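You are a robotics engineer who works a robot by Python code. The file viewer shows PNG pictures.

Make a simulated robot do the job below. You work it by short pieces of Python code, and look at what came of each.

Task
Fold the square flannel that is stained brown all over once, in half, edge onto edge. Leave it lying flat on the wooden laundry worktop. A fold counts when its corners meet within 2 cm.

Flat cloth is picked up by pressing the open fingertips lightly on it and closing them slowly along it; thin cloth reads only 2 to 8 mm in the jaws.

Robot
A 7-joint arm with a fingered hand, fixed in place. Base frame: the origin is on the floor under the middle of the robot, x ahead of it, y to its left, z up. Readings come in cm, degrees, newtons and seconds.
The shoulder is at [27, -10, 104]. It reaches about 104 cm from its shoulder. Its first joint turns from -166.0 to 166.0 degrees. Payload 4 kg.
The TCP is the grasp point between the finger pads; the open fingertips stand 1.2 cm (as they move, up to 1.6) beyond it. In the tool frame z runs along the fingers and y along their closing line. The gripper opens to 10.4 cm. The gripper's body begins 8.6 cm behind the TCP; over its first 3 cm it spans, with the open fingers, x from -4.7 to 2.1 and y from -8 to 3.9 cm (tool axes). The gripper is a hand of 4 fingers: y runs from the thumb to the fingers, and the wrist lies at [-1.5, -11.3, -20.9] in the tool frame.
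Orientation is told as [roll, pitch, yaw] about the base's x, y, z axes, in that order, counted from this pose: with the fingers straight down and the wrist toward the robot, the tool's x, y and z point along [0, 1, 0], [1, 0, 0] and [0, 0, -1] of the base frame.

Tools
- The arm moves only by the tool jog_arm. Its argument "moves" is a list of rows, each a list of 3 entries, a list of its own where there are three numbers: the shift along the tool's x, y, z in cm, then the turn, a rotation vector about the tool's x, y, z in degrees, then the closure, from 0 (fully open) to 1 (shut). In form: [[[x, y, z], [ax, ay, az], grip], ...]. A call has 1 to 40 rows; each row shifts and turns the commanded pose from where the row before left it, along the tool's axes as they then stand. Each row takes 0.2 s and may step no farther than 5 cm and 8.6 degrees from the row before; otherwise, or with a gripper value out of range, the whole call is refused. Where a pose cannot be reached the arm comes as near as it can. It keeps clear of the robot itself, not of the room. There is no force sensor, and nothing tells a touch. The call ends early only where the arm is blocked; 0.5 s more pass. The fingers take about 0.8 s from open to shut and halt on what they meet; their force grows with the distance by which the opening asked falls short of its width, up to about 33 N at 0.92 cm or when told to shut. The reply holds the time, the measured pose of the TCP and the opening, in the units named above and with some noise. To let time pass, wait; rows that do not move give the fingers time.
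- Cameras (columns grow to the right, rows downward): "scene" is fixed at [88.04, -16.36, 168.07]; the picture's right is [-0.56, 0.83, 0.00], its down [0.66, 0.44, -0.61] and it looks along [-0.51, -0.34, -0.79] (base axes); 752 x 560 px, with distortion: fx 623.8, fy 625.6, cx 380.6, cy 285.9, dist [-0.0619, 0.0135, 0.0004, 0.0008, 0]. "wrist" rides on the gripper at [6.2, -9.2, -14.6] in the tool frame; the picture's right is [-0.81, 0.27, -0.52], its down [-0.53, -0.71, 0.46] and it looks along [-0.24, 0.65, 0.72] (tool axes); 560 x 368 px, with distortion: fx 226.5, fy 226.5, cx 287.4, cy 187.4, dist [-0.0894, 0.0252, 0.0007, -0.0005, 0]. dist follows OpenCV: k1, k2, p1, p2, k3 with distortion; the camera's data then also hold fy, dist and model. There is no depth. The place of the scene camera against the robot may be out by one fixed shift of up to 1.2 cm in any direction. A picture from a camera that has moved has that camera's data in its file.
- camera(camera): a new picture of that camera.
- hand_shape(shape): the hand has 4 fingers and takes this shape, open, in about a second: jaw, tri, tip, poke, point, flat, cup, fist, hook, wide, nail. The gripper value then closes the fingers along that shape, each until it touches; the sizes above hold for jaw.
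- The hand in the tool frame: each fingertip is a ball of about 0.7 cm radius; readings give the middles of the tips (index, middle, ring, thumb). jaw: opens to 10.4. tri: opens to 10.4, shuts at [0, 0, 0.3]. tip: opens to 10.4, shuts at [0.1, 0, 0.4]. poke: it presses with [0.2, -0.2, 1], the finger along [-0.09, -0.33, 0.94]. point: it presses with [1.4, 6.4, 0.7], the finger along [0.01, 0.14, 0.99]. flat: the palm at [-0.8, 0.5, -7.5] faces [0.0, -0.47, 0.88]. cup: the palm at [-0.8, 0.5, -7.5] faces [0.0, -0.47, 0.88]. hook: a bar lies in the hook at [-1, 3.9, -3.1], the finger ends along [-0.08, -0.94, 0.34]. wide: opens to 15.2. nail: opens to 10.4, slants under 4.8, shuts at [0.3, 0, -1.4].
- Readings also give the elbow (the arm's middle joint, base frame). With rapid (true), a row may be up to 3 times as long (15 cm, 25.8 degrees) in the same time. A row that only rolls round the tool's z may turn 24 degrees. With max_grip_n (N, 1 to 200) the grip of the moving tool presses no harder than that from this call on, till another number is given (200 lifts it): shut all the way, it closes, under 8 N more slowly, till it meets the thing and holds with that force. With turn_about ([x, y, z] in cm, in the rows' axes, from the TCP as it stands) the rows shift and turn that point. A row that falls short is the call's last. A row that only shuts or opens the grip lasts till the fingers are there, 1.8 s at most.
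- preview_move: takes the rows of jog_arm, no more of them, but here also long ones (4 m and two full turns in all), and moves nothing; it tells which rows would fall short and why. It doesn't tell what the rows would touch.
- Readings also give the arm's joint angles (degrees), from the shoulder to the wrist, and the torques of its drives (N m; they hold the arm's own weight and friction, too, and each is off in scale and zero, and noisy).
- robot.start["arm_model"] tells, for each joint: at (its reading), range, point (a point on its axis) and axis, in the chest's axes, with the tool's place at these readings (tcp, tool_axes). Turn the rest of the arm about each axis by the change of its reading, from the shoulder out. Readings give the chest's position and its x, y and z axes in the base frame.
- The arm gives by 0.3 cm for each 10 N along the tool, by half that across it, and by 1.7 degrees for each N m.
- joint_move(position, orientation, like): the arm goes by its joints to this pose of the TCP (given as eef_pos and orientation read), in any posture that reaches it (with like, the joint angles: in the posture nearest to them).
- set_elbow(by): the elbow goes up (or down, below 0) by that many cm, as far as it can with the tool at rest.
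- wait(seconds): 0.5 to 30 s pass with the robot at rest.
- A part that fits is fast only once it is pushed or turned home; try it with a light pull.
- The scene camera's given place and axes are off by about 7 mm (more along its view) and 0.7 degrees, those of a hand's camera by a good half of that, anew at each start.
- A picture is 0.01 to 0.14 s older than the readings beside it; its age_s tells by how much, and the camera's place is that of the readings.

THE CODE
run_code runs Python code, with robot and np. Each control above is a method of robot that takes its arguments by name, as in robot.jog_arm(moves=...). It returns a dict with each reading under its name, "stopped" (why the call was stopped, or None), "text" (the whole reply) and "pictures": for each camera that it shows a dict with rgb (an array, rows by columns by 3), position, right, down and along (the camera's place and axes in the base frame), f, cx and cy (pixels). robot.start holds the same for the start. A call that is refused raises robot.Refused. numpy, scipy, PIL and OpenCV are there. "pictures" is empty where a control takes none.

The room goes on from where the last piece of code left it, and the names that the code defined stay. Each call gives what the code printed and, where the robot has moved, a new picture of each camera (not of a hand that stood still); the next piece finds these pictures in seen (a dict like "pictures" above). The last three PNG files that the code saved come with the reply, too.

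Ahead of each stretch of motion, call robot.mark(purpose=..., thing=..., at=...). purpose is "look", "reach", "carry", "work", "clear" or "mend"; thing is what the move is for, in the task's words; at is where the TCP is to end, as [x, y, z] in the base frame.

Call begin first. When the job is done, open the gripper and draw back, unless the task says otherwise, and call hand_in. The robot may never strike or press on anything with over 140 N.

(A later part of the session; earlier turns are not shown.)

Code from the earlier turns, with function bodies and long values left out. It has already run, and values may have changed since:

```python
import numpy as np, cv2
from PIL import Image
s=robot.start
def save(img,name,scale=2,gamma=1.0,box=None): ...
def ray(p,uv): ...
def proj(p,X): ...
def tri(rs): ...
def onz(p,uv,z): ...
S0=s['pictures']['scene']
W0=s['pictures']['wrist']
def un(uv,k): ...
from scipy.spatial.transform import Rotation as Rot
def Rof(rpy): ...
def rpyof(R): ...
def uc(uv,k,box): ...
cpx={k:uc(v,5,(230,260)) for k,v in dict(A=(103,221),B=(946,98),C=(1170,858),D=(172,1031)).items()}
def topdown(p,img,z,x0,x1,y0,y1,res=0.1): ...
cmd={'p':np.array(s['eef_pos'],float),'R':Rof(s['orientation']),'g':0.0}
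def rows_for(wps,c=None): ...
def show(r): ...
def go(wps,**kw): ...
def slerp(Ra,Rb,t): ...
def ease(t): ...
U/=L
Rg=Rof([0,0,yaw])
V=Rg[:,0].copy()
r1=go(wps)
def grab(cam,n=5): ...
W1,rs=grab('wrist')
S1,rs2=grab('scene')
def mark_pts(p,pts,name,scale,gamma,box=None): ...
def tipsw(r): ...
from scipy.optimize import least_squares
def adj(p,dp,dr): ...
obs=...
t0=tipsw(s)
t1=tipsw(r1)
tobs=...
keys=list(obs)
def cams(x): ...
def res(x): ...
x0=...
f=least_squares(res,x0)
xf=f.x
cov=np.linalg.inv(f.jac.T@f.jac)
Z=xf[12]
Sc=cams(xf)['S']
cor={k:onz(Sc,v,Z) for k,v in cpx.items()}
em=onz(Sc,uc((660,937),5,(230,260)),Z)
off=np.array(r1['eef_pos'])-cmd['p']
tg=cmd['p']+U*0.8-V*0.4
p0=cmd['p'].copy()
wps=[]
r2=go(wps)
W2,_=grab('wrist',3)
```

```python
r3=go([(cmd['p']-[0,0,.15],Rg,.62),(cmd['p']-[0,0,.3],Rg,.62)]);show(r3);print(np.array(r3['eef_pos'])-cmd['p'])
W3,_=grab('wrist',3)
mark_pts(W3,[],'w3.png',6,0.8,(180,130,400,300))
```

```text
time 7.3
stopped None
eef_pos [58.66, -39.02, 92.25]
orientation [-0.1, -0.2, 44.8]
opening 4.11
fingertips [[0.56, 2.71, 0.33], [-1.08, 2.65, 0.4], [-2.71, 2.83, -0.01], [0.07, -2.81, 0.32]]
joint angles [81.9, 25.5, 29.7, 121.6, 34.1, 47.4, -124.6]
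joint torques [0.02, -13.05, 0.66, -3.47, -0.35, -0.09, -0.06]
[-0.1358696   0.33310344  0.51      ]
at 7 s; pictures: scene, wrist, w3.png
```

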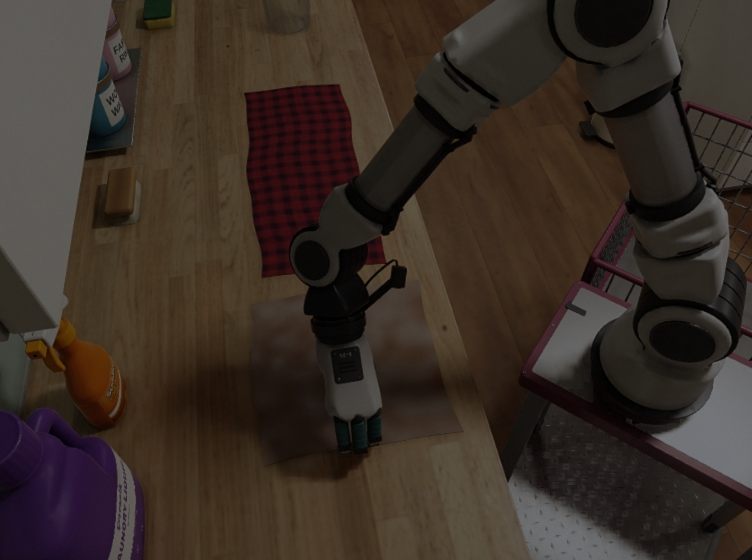

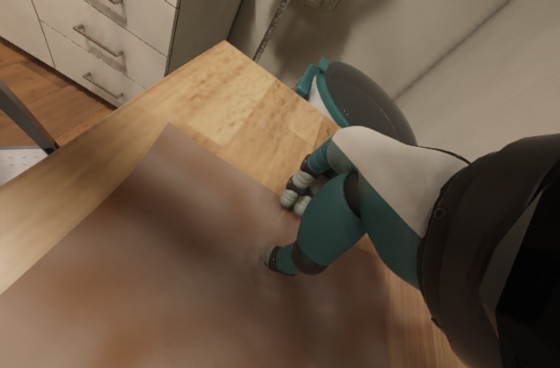

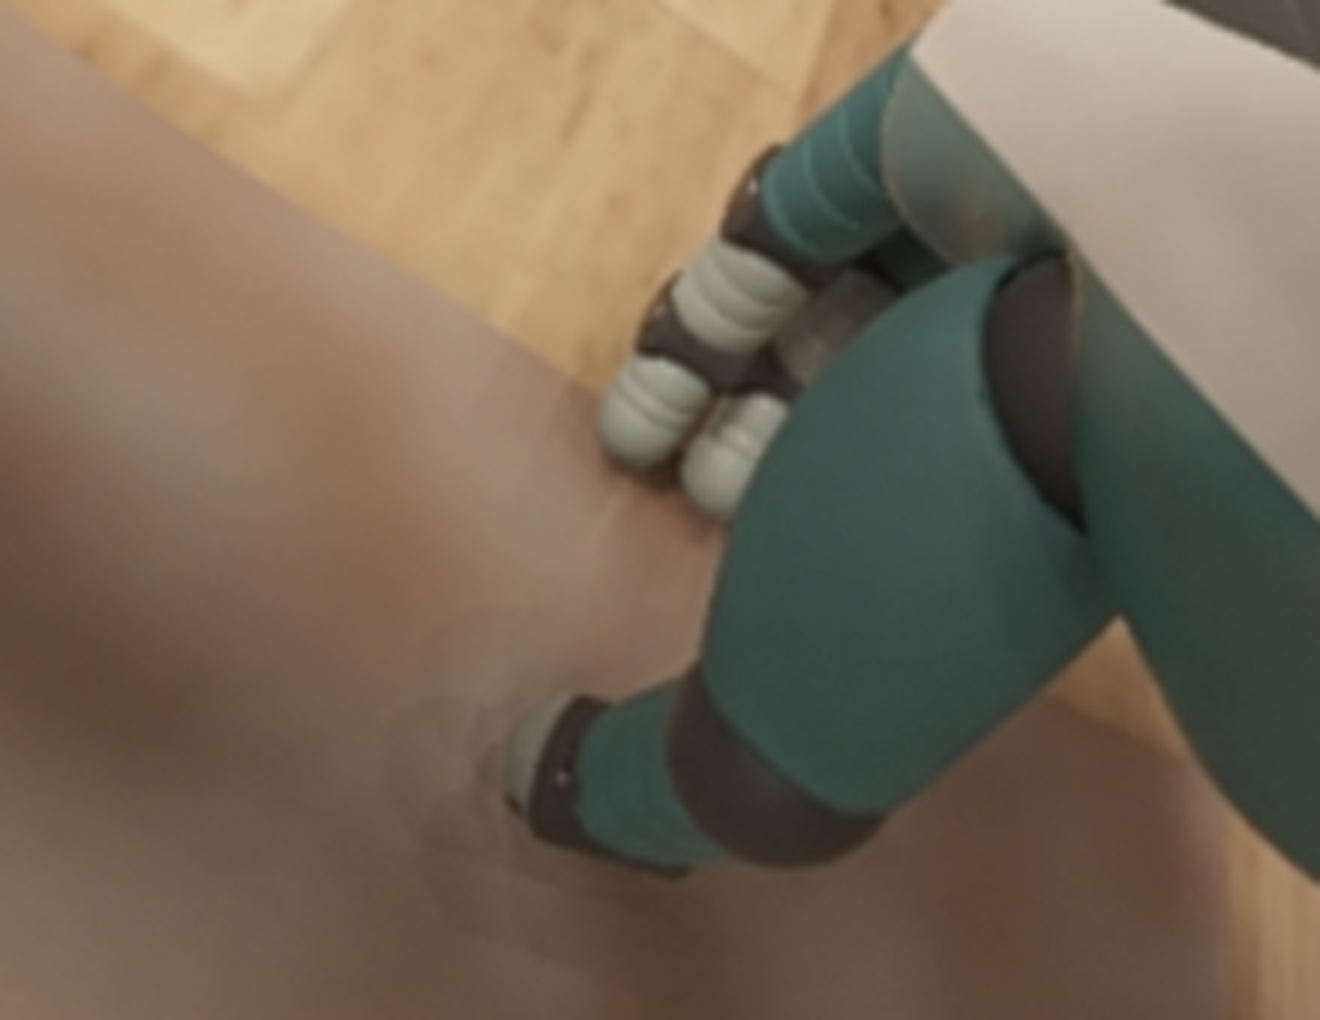

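```python
robot.mark(purpose='work',thing='brown stained flannel: pinch its edge',at=r3['eef_pos'])
wps=[(cmd['p'].copy(),Rg,g) for g in np.linspace(.66,1,9)]
r4=go(wps);show(r4);print(np.array(r4['eef_pos'])-cmd['p'])
W4,_=grab('wrist',3);S4,_=grab('scene',4)
mark_pts(W4,[],'w4.png',5,0.8,(140,100,420,320))
mark_pts(S4,[],'s4.png',5,0.5,(230,260,490,480))
```

```text
time 11.4
stopped None
eef_pos [58.7, -39.21, 92.02]
orientation [-0.1, 0.0, 44.6]
opening 0.55
fingertips [[0.62, 0.67, 0.24], [-1.2, 0.87, 0.23], [-2.64, 0.7, 0.02], [-0.2, 0.37, -0.26]]
joint angles [81.7, 25.6, 29.7, 121.6, 34.0, 47.2, -124.5]
joint torques [-0.15, -13.86, 0.53, -3.76, -0.25, 0.11, 0.07]
[-0.0958696   0.14310344  0.28      ]
at 11 s; pictures: scene, wrist, w4.png, s4.png
```

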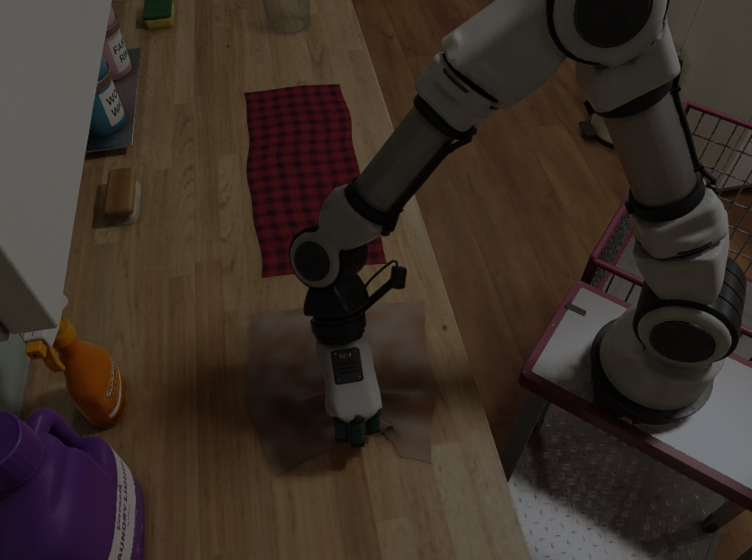

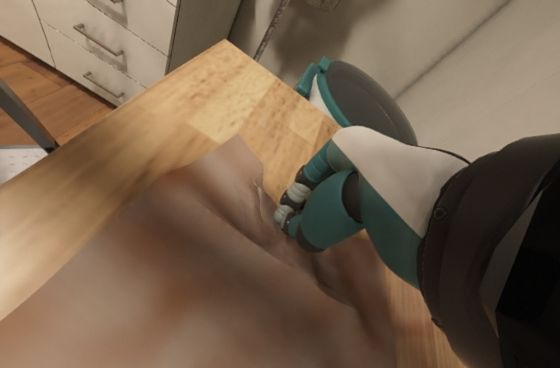

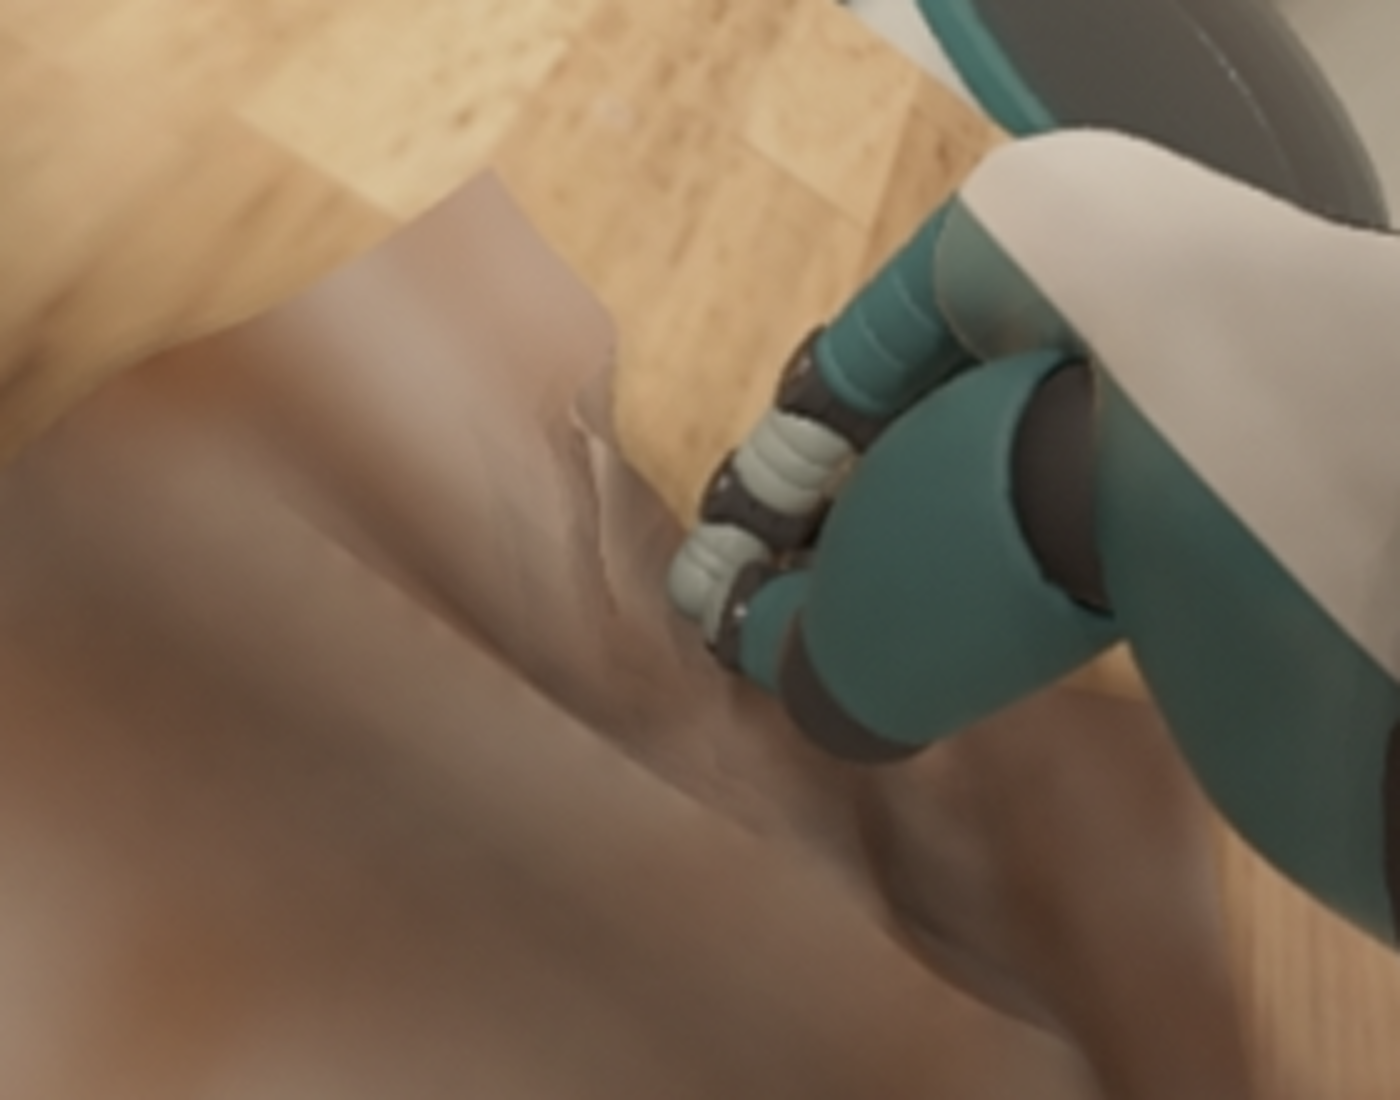

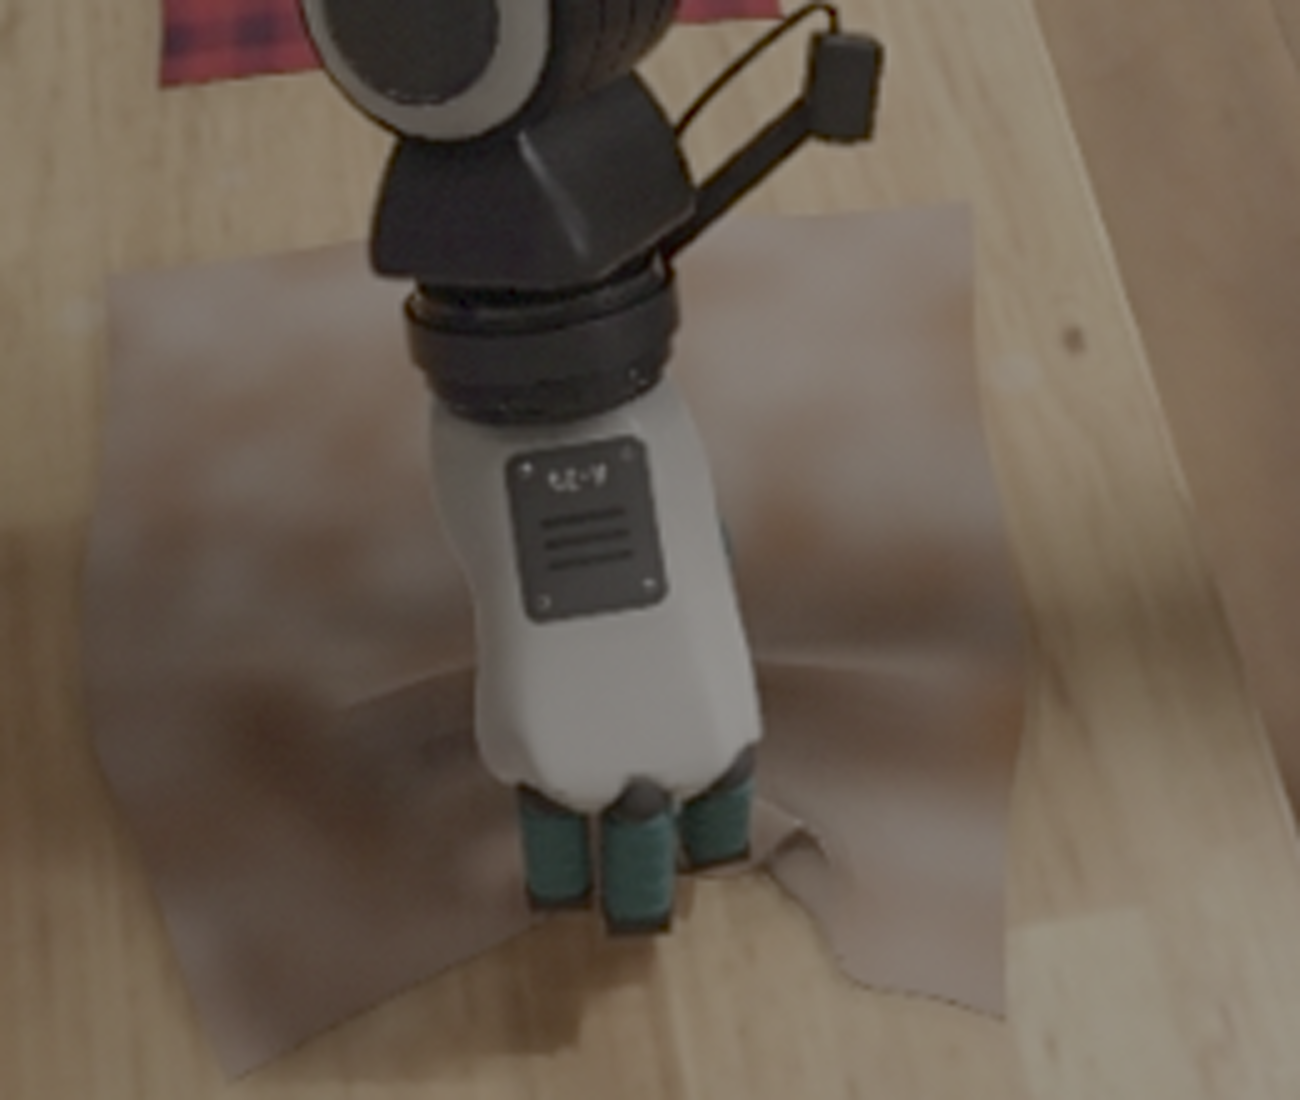

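```python
def cl(p,uv,z=None): return onz(p,uv,Z if z is None else z)
box5=(230,260)
A1=cl(Sc,uc((106,273),5,box5));B1=cl(Sc,uc((972,203),5,box5));print(A1,B1,np.linalg.norm(A1-B1))
pg=cmd['p'].copy()
print('to far edge',((A1+B1)/2-np.array(r4['eef_pos']))@U,((A1+B1)/2-np.array(r4['eef_pos']))@V)
wps=[(pg+U*a+[0,0,h],Rg,1) for a,h in [(0,.4),(0.05,1.1),(.2,2.1),(.5,3.2),(1,4.4),(1.6,5.5),(2.2,6.4),(2.6,7)]]
robot.mark(purpose='work',thing='brown stained flannel: fold it in half',at=((A1+B1)/2+[0,0,2.5]).tolist())
r5=go(wps);show(r5)
W5,_=grab('wrist',3);S5,_=grab('scene',4)
mark_pts(W5,[],'w5.png',3,0.8)
mark_pts(S5,[],'s5.png',5,0.5,(230,260,490,500))
```

```text
[ 53.69175102 -63.28928143  91.25572365] [ 37.0128856  -43.13414152  91.25572365] 26.16131144418681
to far edge 19.336604959926632 -0.5515789602831382
time 13.5
stopped None
eef_pos [56.94, -41.04, 99.0]
orientation [-0.1, 0.1, 44.6]
opening 0.0
fingertips [[0.77, 0.0, 0.15], [-1.26, 0.14, 0.22], [-2.74, 0.3, 0.02], [-0.18, 1.24, -0.42]]
joint angles [84.6, 18.7, 28.6, 117.4, 32.5, 58.4, -121.7]
joint torques [-0.68, -14.75, 0.86, -6.38, 0.44, 0.49, 0.08]
at 13 s; pictures: scene, wrist, w5.png, s5.png
```

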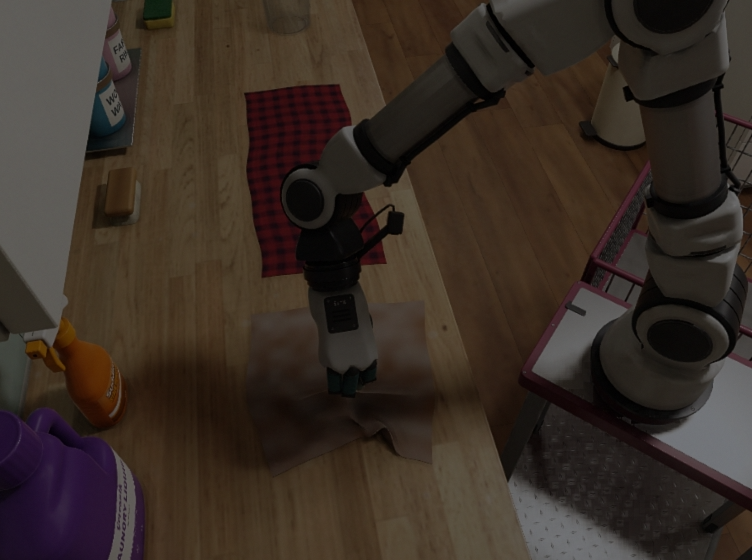

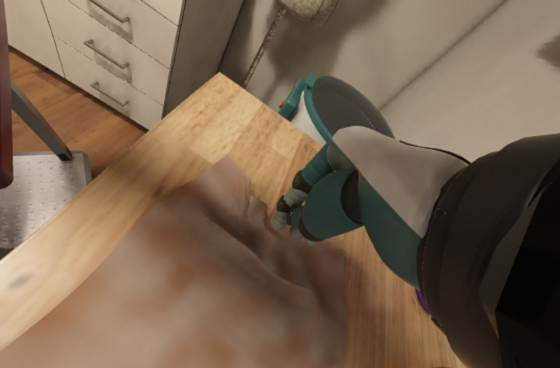

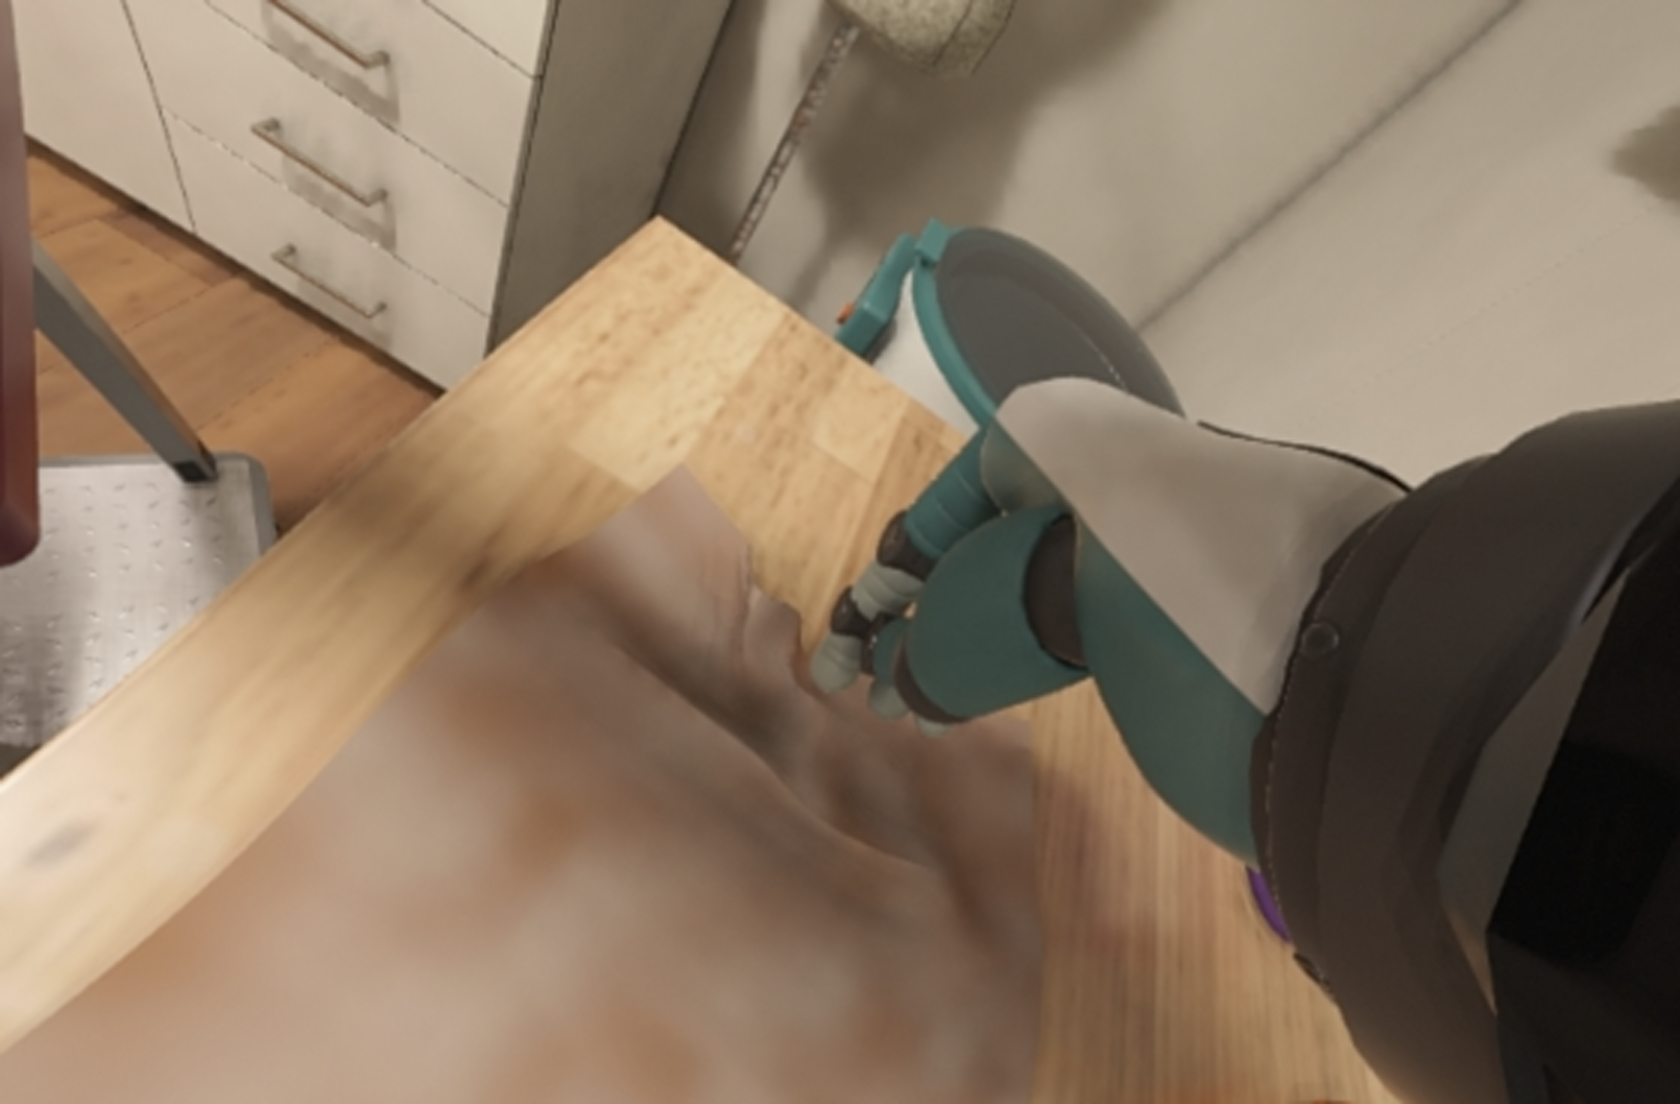

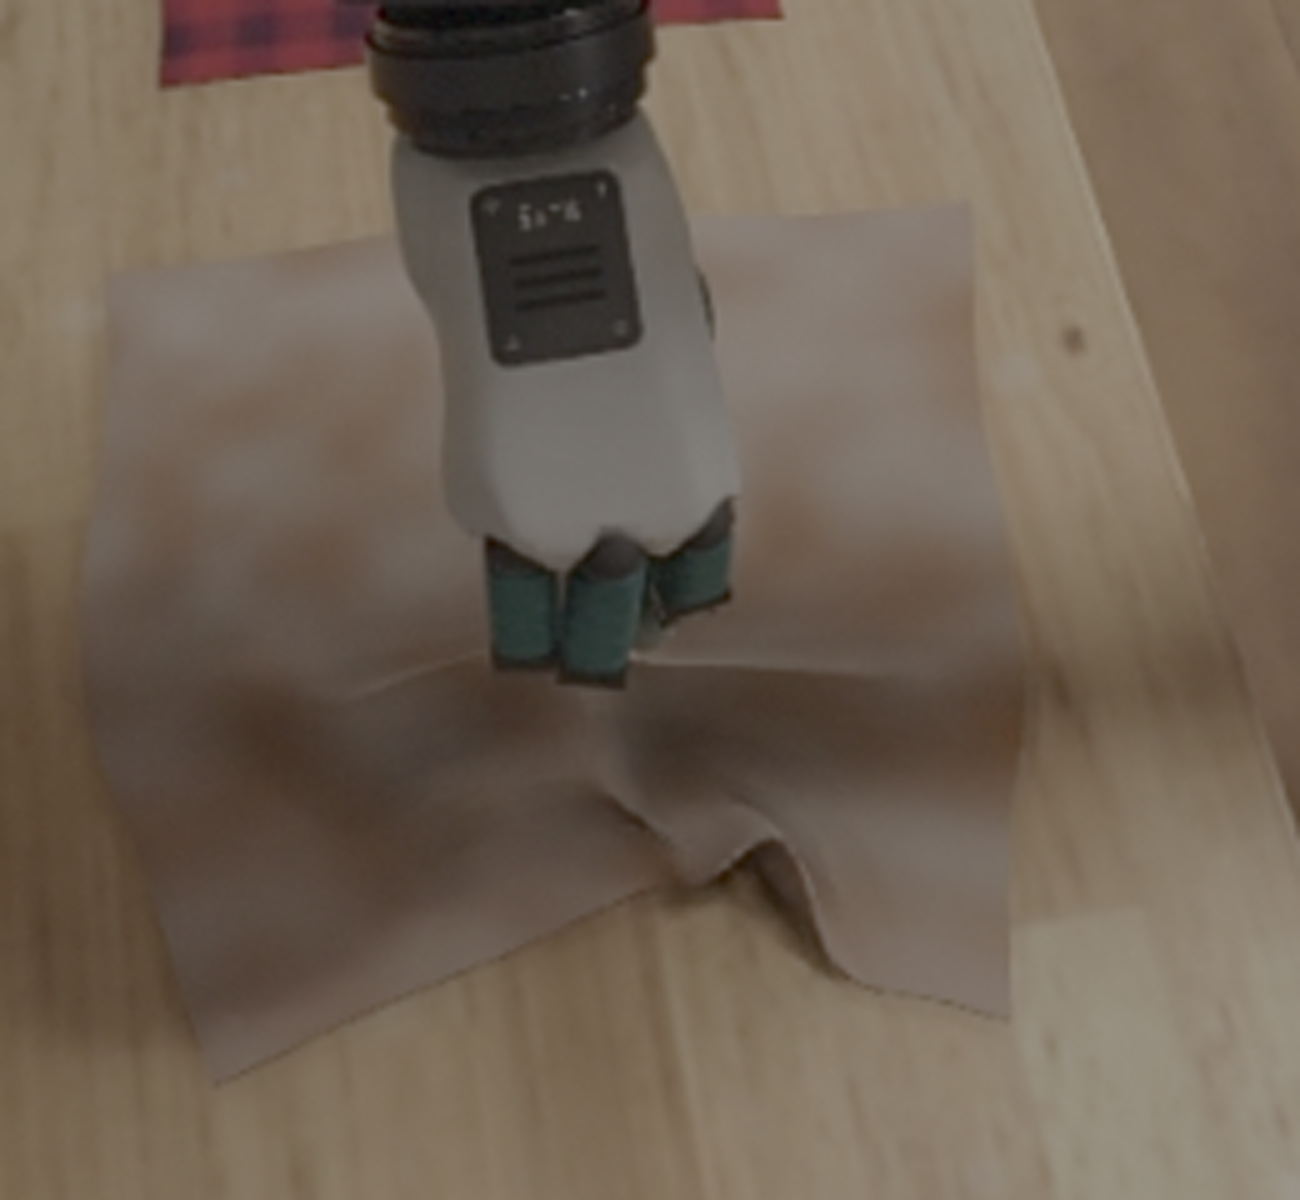

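```python
W5,_=grab('wrist',10);S5,_=grab('scene',12)
def adjS(p): return adj(p,xf[0:3],xf[3:6])
def adjW(p): return adj(p,xf[6:9],xf[9:12])
def enh(p,name,scale,box,lo=1,hi=99.5):
    a=p['rgb'][box[1]:box[3],box[0]:box[2]].astype(np.float32)
    l,h=np.percentile(a,lo),np.percentile(a,hi)
    a=((a-l)/(h-l)).clip(0,1)**0.8*255
    a=cv2.resize(a,None,fx=scale,fy=scale,interpolation=cv2.INTER_CUBIC).clip(0,255).astype(np.uint8)
    Image.fromarray(a).save(name)
enh(S5,'s5.png',7,(240,360,450,490))
enh(W5,'w5.png',7,(160,140,370,310))
O=np.array([52.3,-46.15,0]) 
def uv(P): 
    P=np.array(P);return np.stack([(P-O)@U,(P-O)@V,P[...,2]-Z],-1)
def xyz(u,v,h): return O+U*u+V*v+[0,0,Z+h]
def tdm(p,name,h=0,ur=(-24,22),vr=(-20,20),k=25,gamma=.5):
    us=np.arange(ur[1],ur[0],-1/k);vs=np.arange(vr[0],vr[1],1/k)
    Vv,Uu=np.meshgrid(vs,us)
    P=(O+[0,0,Z+h])+Uu.reshape(-1,1)*U+Vv.reshape(-1,1)*V
    q=proj(p,P).reshape(len(us),len(vs),2).astype(np.float32)
    a=cv2.remap(p['rgb'].astype(np.float32),q[...,0],q[...,1],cv2.INTER_CUBIC).clip(0,255)
    l,hh=np.percentile(a,1),np.percentile(a,99.5)
    a=np.ascontiguousarray((((a-l)/(hh-l)).clip(0,1)**0.8*255).astype(np.uint8))
    for u in range(int(np.ceil(ur[0]/5))*5,ur[1],5):
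        for v in range(int(np.ceil(vr[0]/5))*5,vr[1],5):
            c=(int((v-vr[0])*k),int((ur[1]-u)*k));cv2.drawMarker(a,c,(0,255,255),cv2.MARKER_CROSS,7,1)
            if v==0 or u==0: cv2.putText(a,f'{u},{v}',(c[0]+4,c[1]-4),0,.4,(0,255,255),1)
    Image.fromarray(a).save(name)
tdm(adjS(S5),'td.png')
print(uv(r4['eef_pos']),uv(r5['eef_pos']))
```

```text
[-9.43094478  0.42530052  0.76427635] [-6.89268648  0.36410595  7.74427635]
at 13 s; pictures: s5.png, w5.png, td.png
```

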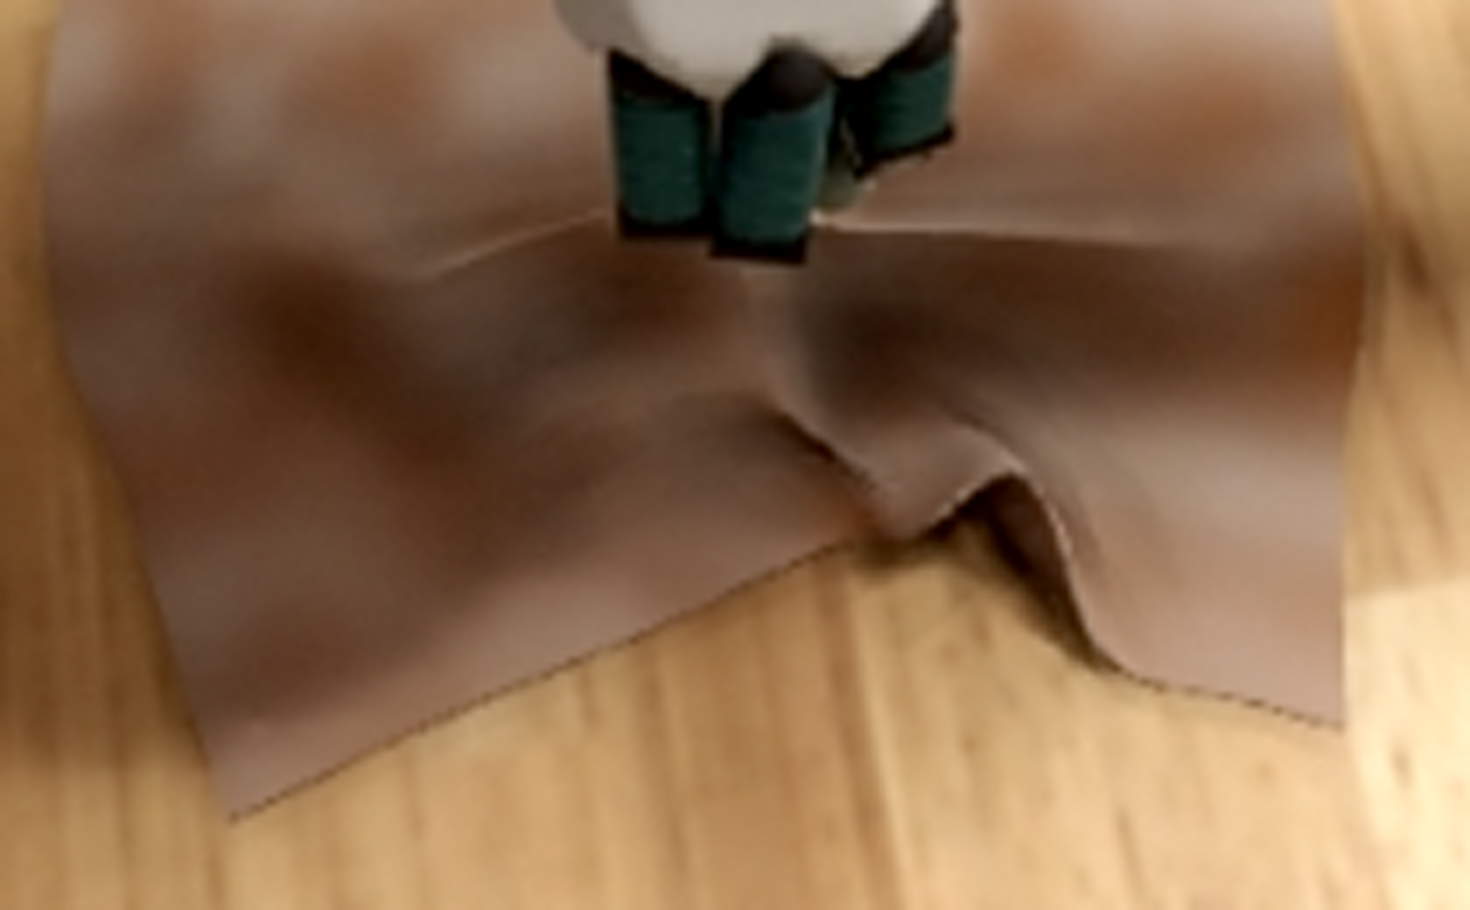

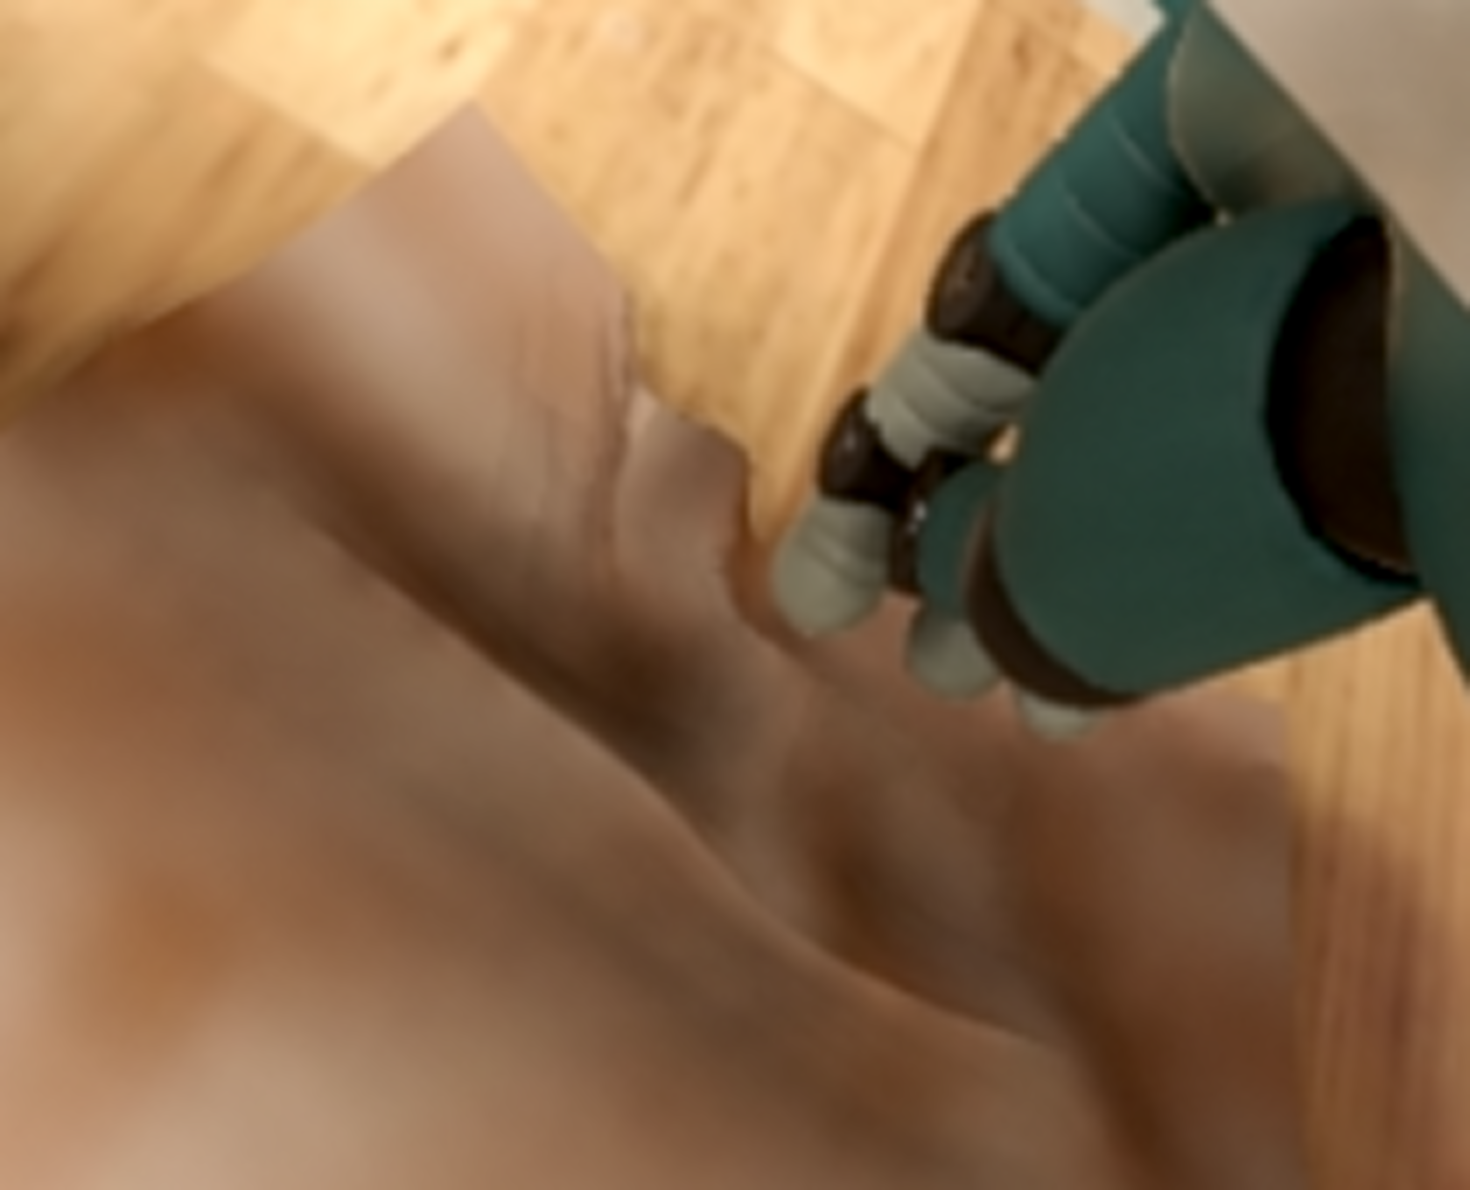

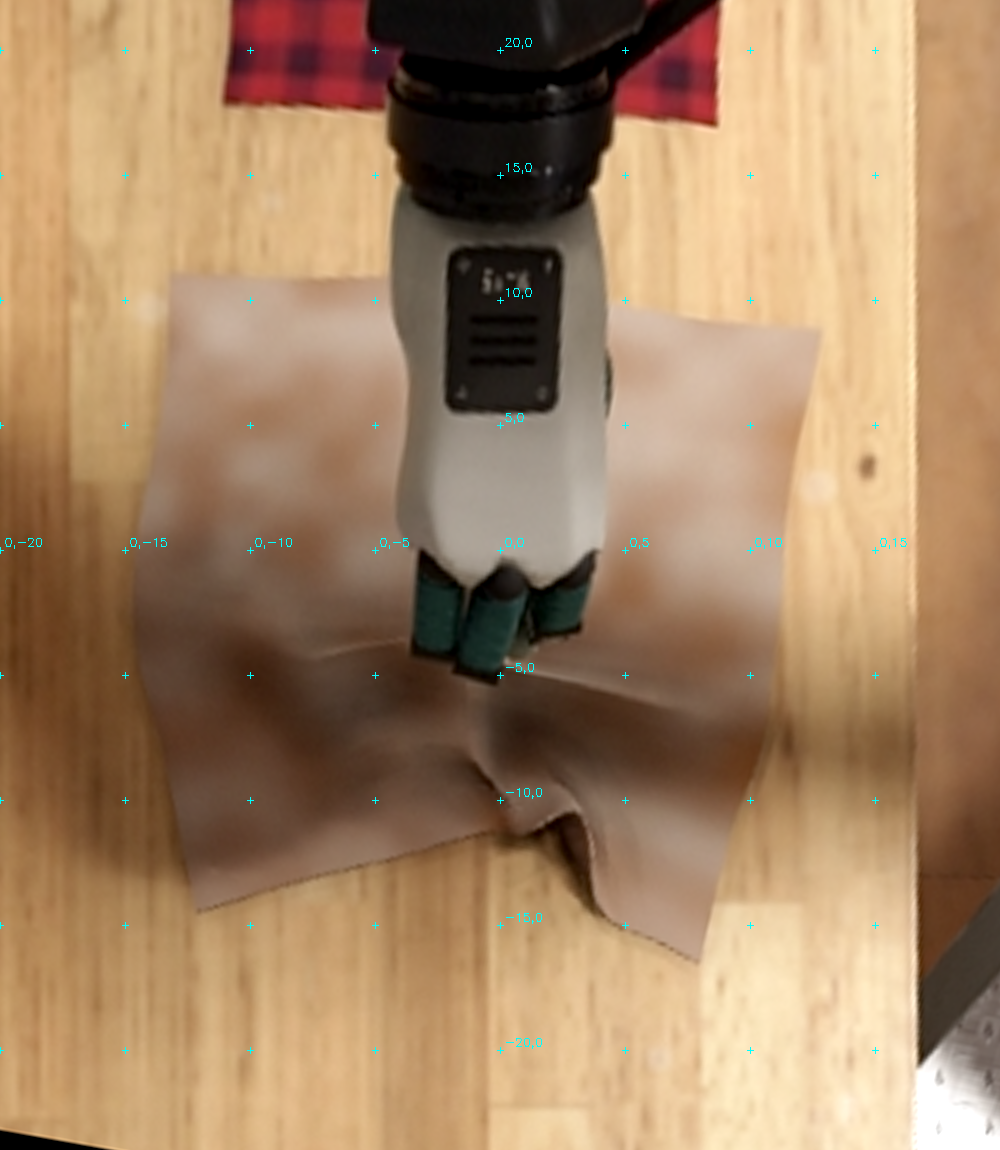

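```python
Sa,Wa=adjS(S5),adjW(W5)
sp=[(1342,728),(1150,685),(1100,655),(1070,560),(1040,495),(1012,472),(960,505),(900,538),(845,542),(700,600),(230,825),(830,222),(1100,240),(430,275),(760,400)]
a=W5['rgb'][140:310,160:370].astype(np.float32);l,h=np.percentile(a,1),np.percentile(a,99.5)
a=np.ascontiguousarray(cv2.resize(((a-l)/(h-l)).clip(0,1)**0.8*255,None,fx=7,fy=7,interpolation=cv2.INTER_CUBIC).clip(0,255).astype(np.uint8))
for i,q in enumerate(sp):
    pts=np.array([onz(Sa,uc(q,7,(240,360)),Z+hh) for hh in range(0,5)])
    w=((proj(Wa,pts)-[160,140]+.5)*7-.5).astype(int)
    print(i,q,uv(pts[0]).round(1),uv(pts[2]).round(1))
    col=[(0,255,0),(0,255,255),(255,255,0),(80,120,255)][i%4]
    cv2.polylines(a,[w.reshape(-1,1,2)],False,col,1)
    for j,ww in enumerate(w): cv2.circle(a,tuple(int(t) for t in ww),3 if j else 5,col,-1)
    cv2.putText(a,str(i),(int(w[0][0])-22,int(w[0][1])+16),0,.6,col,2)
Image.fromarray(a).save('epi.png')
```

```text
0 (1342, 728) [-16.5   7.9   0. ] [-17.3   7.6   2. ]
1 (1150, 685) [-15.    4.7   0. ] [-15.8   4.4   2. ]
2 (1100, 655) [-14.3   3.9   0. ] [-15.1   3.7   2. ]
3 (1070, 560) [-12.4   3.7   0. ] [-13.2   3.5   2. ]
4 (1040, 495) [-11.    3.4   0. ] [-11.9   3.2   2. ]
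5 (1012, 472) [-10.4   3.   -0. ] [-11.4   2.8   2. ]
6 (960, 505) [-10.9   1.9   0. ] [-11.8   1.8   2. ]
7 (900, 538) [-11.4   0.7   0. ] [-12.2   0.6   2. ]
8 (845, 542) [-11.2  -0.3   0. ] [-12.1  -0.4   2. ]
9 (700, 600) [-11.9  -3.2   0. ] [-12.7  -3.2   2. ]
10 (230, 825) [-14.6 -12.1   0. ] [-15.4 -11.9   2. ]
11 (830, 222) [-4.6  0.5  0. ] [-5.7  0.4  2. ]
12 (1100, 240) [-6.   5.6  0. ] [-7.   5.4  2. ]
13 (430, 275) [-4.3 -7.3  0. ] [-5.4 -7.2  2. ]
14 (760, 400) [-8.1 -1.4  0. ] [-9.1 -1.5  2. ]
at 13 s; pictures: epi.png
```

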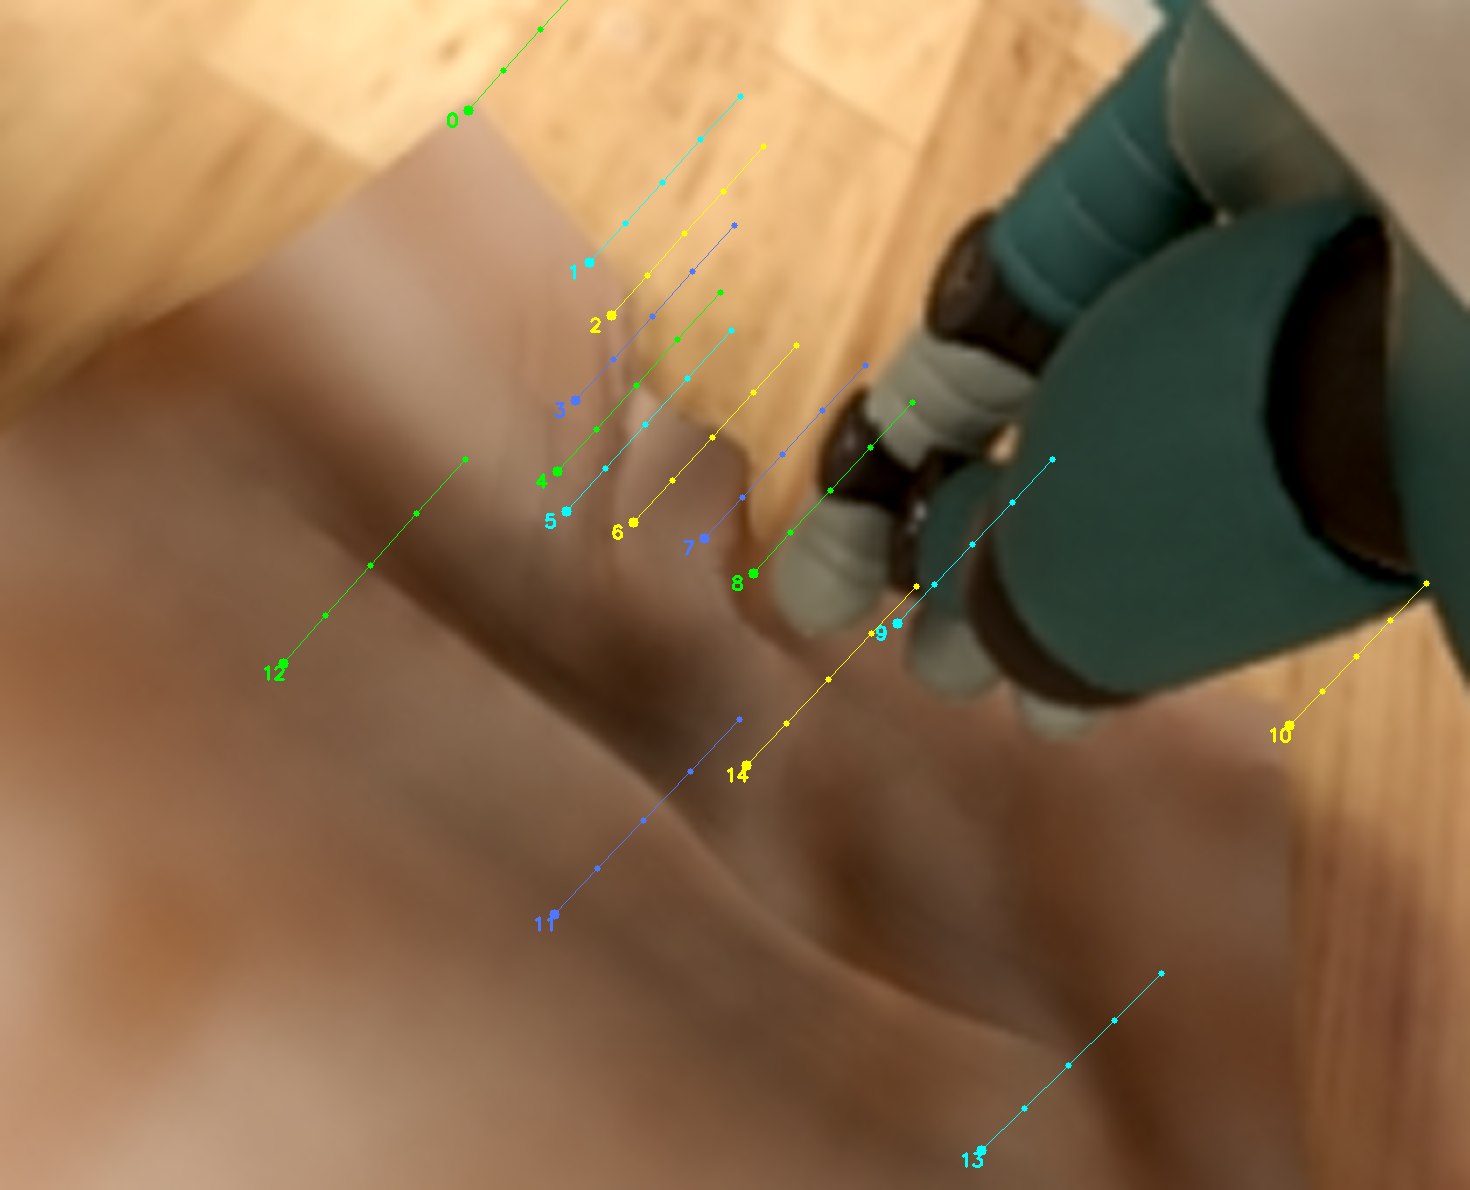

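```python
# finger slant from the hand camera (index taken to lie in tool x ~0.8)
Wk=adjW(W3);Rk=Rof(r3['orientation']);pk=np.array(r3['eef_pos'])
for n,q,xx in [('tip',(640,425),.56),('dip',(690,350),.7),('pip',(765,210),1.0)]:
    o,d=ray(Wk,uc(q,6,(180,130)));o=Rk.T@(o-pk);d=Rk.T@d
    print(n,(o+d*(xx-o[0])/d[0]).round(2))
robot.mark(purpose='mend',thing='brown stained flannel: grip its edge anew',at=xyz(-10.3,1.5,1.5).tolist())
r6=robot.hand_shape(shape='tip');show(r6);cmd['g']=0
```

```text
tip [ 0.56  2.04 -0.42]
dip [ 0.7   2.63 -1.68]
pip [ 1.    3.95 -3.39]
time 14.4
stopped None
eef_pos [56.95, -41.02, 99.0]
orientation [-0.1, 0.1, 44.6]
opening 9.43
fingertips [[0.17, 4.83, 0.54], [-0.91, -0.54, -4.53], [-2.44, -0.94, -5.19], [0.05, -4.95, 0.45]]
joint angles [84.5, 18.7, 28.6, 117.5, 32.5, 58.4, -121.7]
joint torques [-0.48, -14.48, 1.06, -6.58, 0.49, 0.36, 0.08]
at 14 s; pictures: scene, wrist
```

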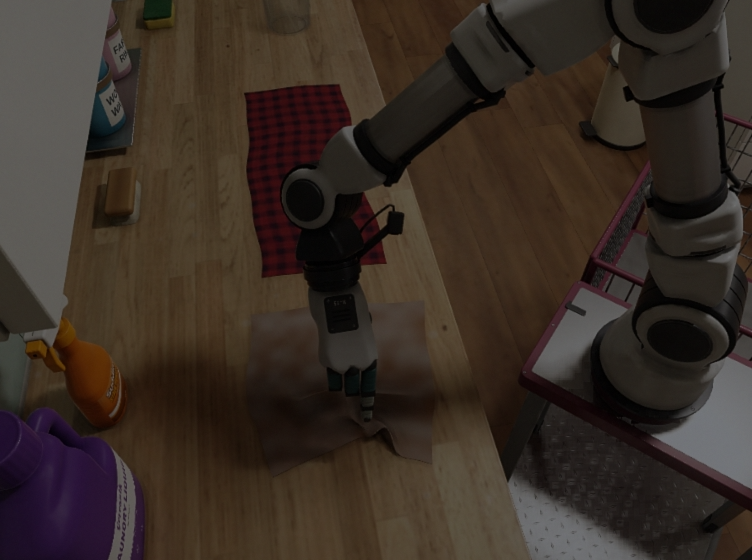

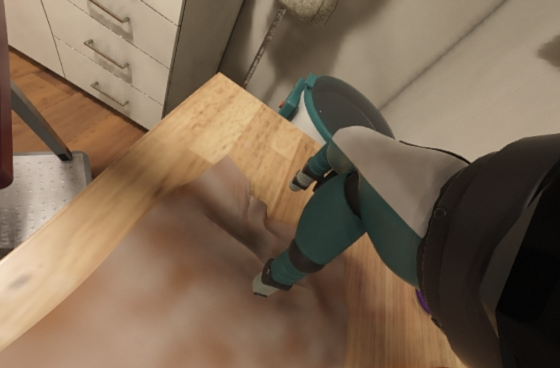

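```python
Zv=np.array([0,0,1.])
def Rp(th,yw=0):
    t=np.radians(th)
    R=np.array([V,-U*np.cos(t)-Zv*np.sin(t),U*np.sin(t)-Zv*np.cos(t)]).T
    return Rot.from_euler('z',yw,degrees=True).as_matrix()@R
print(np.abs(Rp(0)-Rg).max())
off=np.array(r6['eef_pos'])-cmd['p'];print(off)
R30=Rp(30)
tgt=xyz(-14.2,2.0,1.25)-R30@np.array([.15,2.7,.45])-off
p0=cmd['p'].copy();N=9;wps=[]
for i in range(1,N+1):
    t=ease(i/N);tz=ease(max(0,(i-1)/(N-1)))**1.3
    P=p0+(tgt-p0)*[t,t,tz]
    wps.append((P,Rp(30*t),0.62*min(1,t*1.4)))
print(robot.preview_move(moves=rows_for(wps))['text'])
r7=go(wps);show(r7)
print(uv(tipsw(r7)).round(2))
W7,_=grab('wrist',5);S7,_=grab('scene',6)
enh(W7,'w7.png',7,(190,130,390,300));enh(S7,'s7.png',7,(280,360,450,490))
```

```text
0.0
[0.00106032 0.16308974 0.26      ]
every row is in reach
fingertips at the last pose, as now bent (base frame): [[62.7, -33.0, 91.0], [61.5, -35.6, 98.3], [62.7, -36.7, 99.2], [55.8, -40.0, 96.9]]
time 16.9
stopped None
eef_pos [59.62, -36.16, 94.07]
orientation [-0.3, 30.2, 44.5]
opening 3.71
fingertips [[0.01, 2.55, 0.4], [-0.94, -0.38, -4.69], [-2.47, -0.75, -5.5], [-0.02, -2.74, 0.31]]
joint angles [57.3, 16.6, 21.9, 123.2, 0.9, 39.8, -81.5]
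joint torques [0.14, -14.73, 0.25, -6.18, 0.05, 0.04, 0.03]
[[-14.23   1.94   1.19]
 [-14.26   1.02   7.06]
 [-14.35  -0.51   7.96]
 [ -9.71   1.93   3.92]]
at 17 s; pictures: scene, wrist, w7.png, s7.png
```

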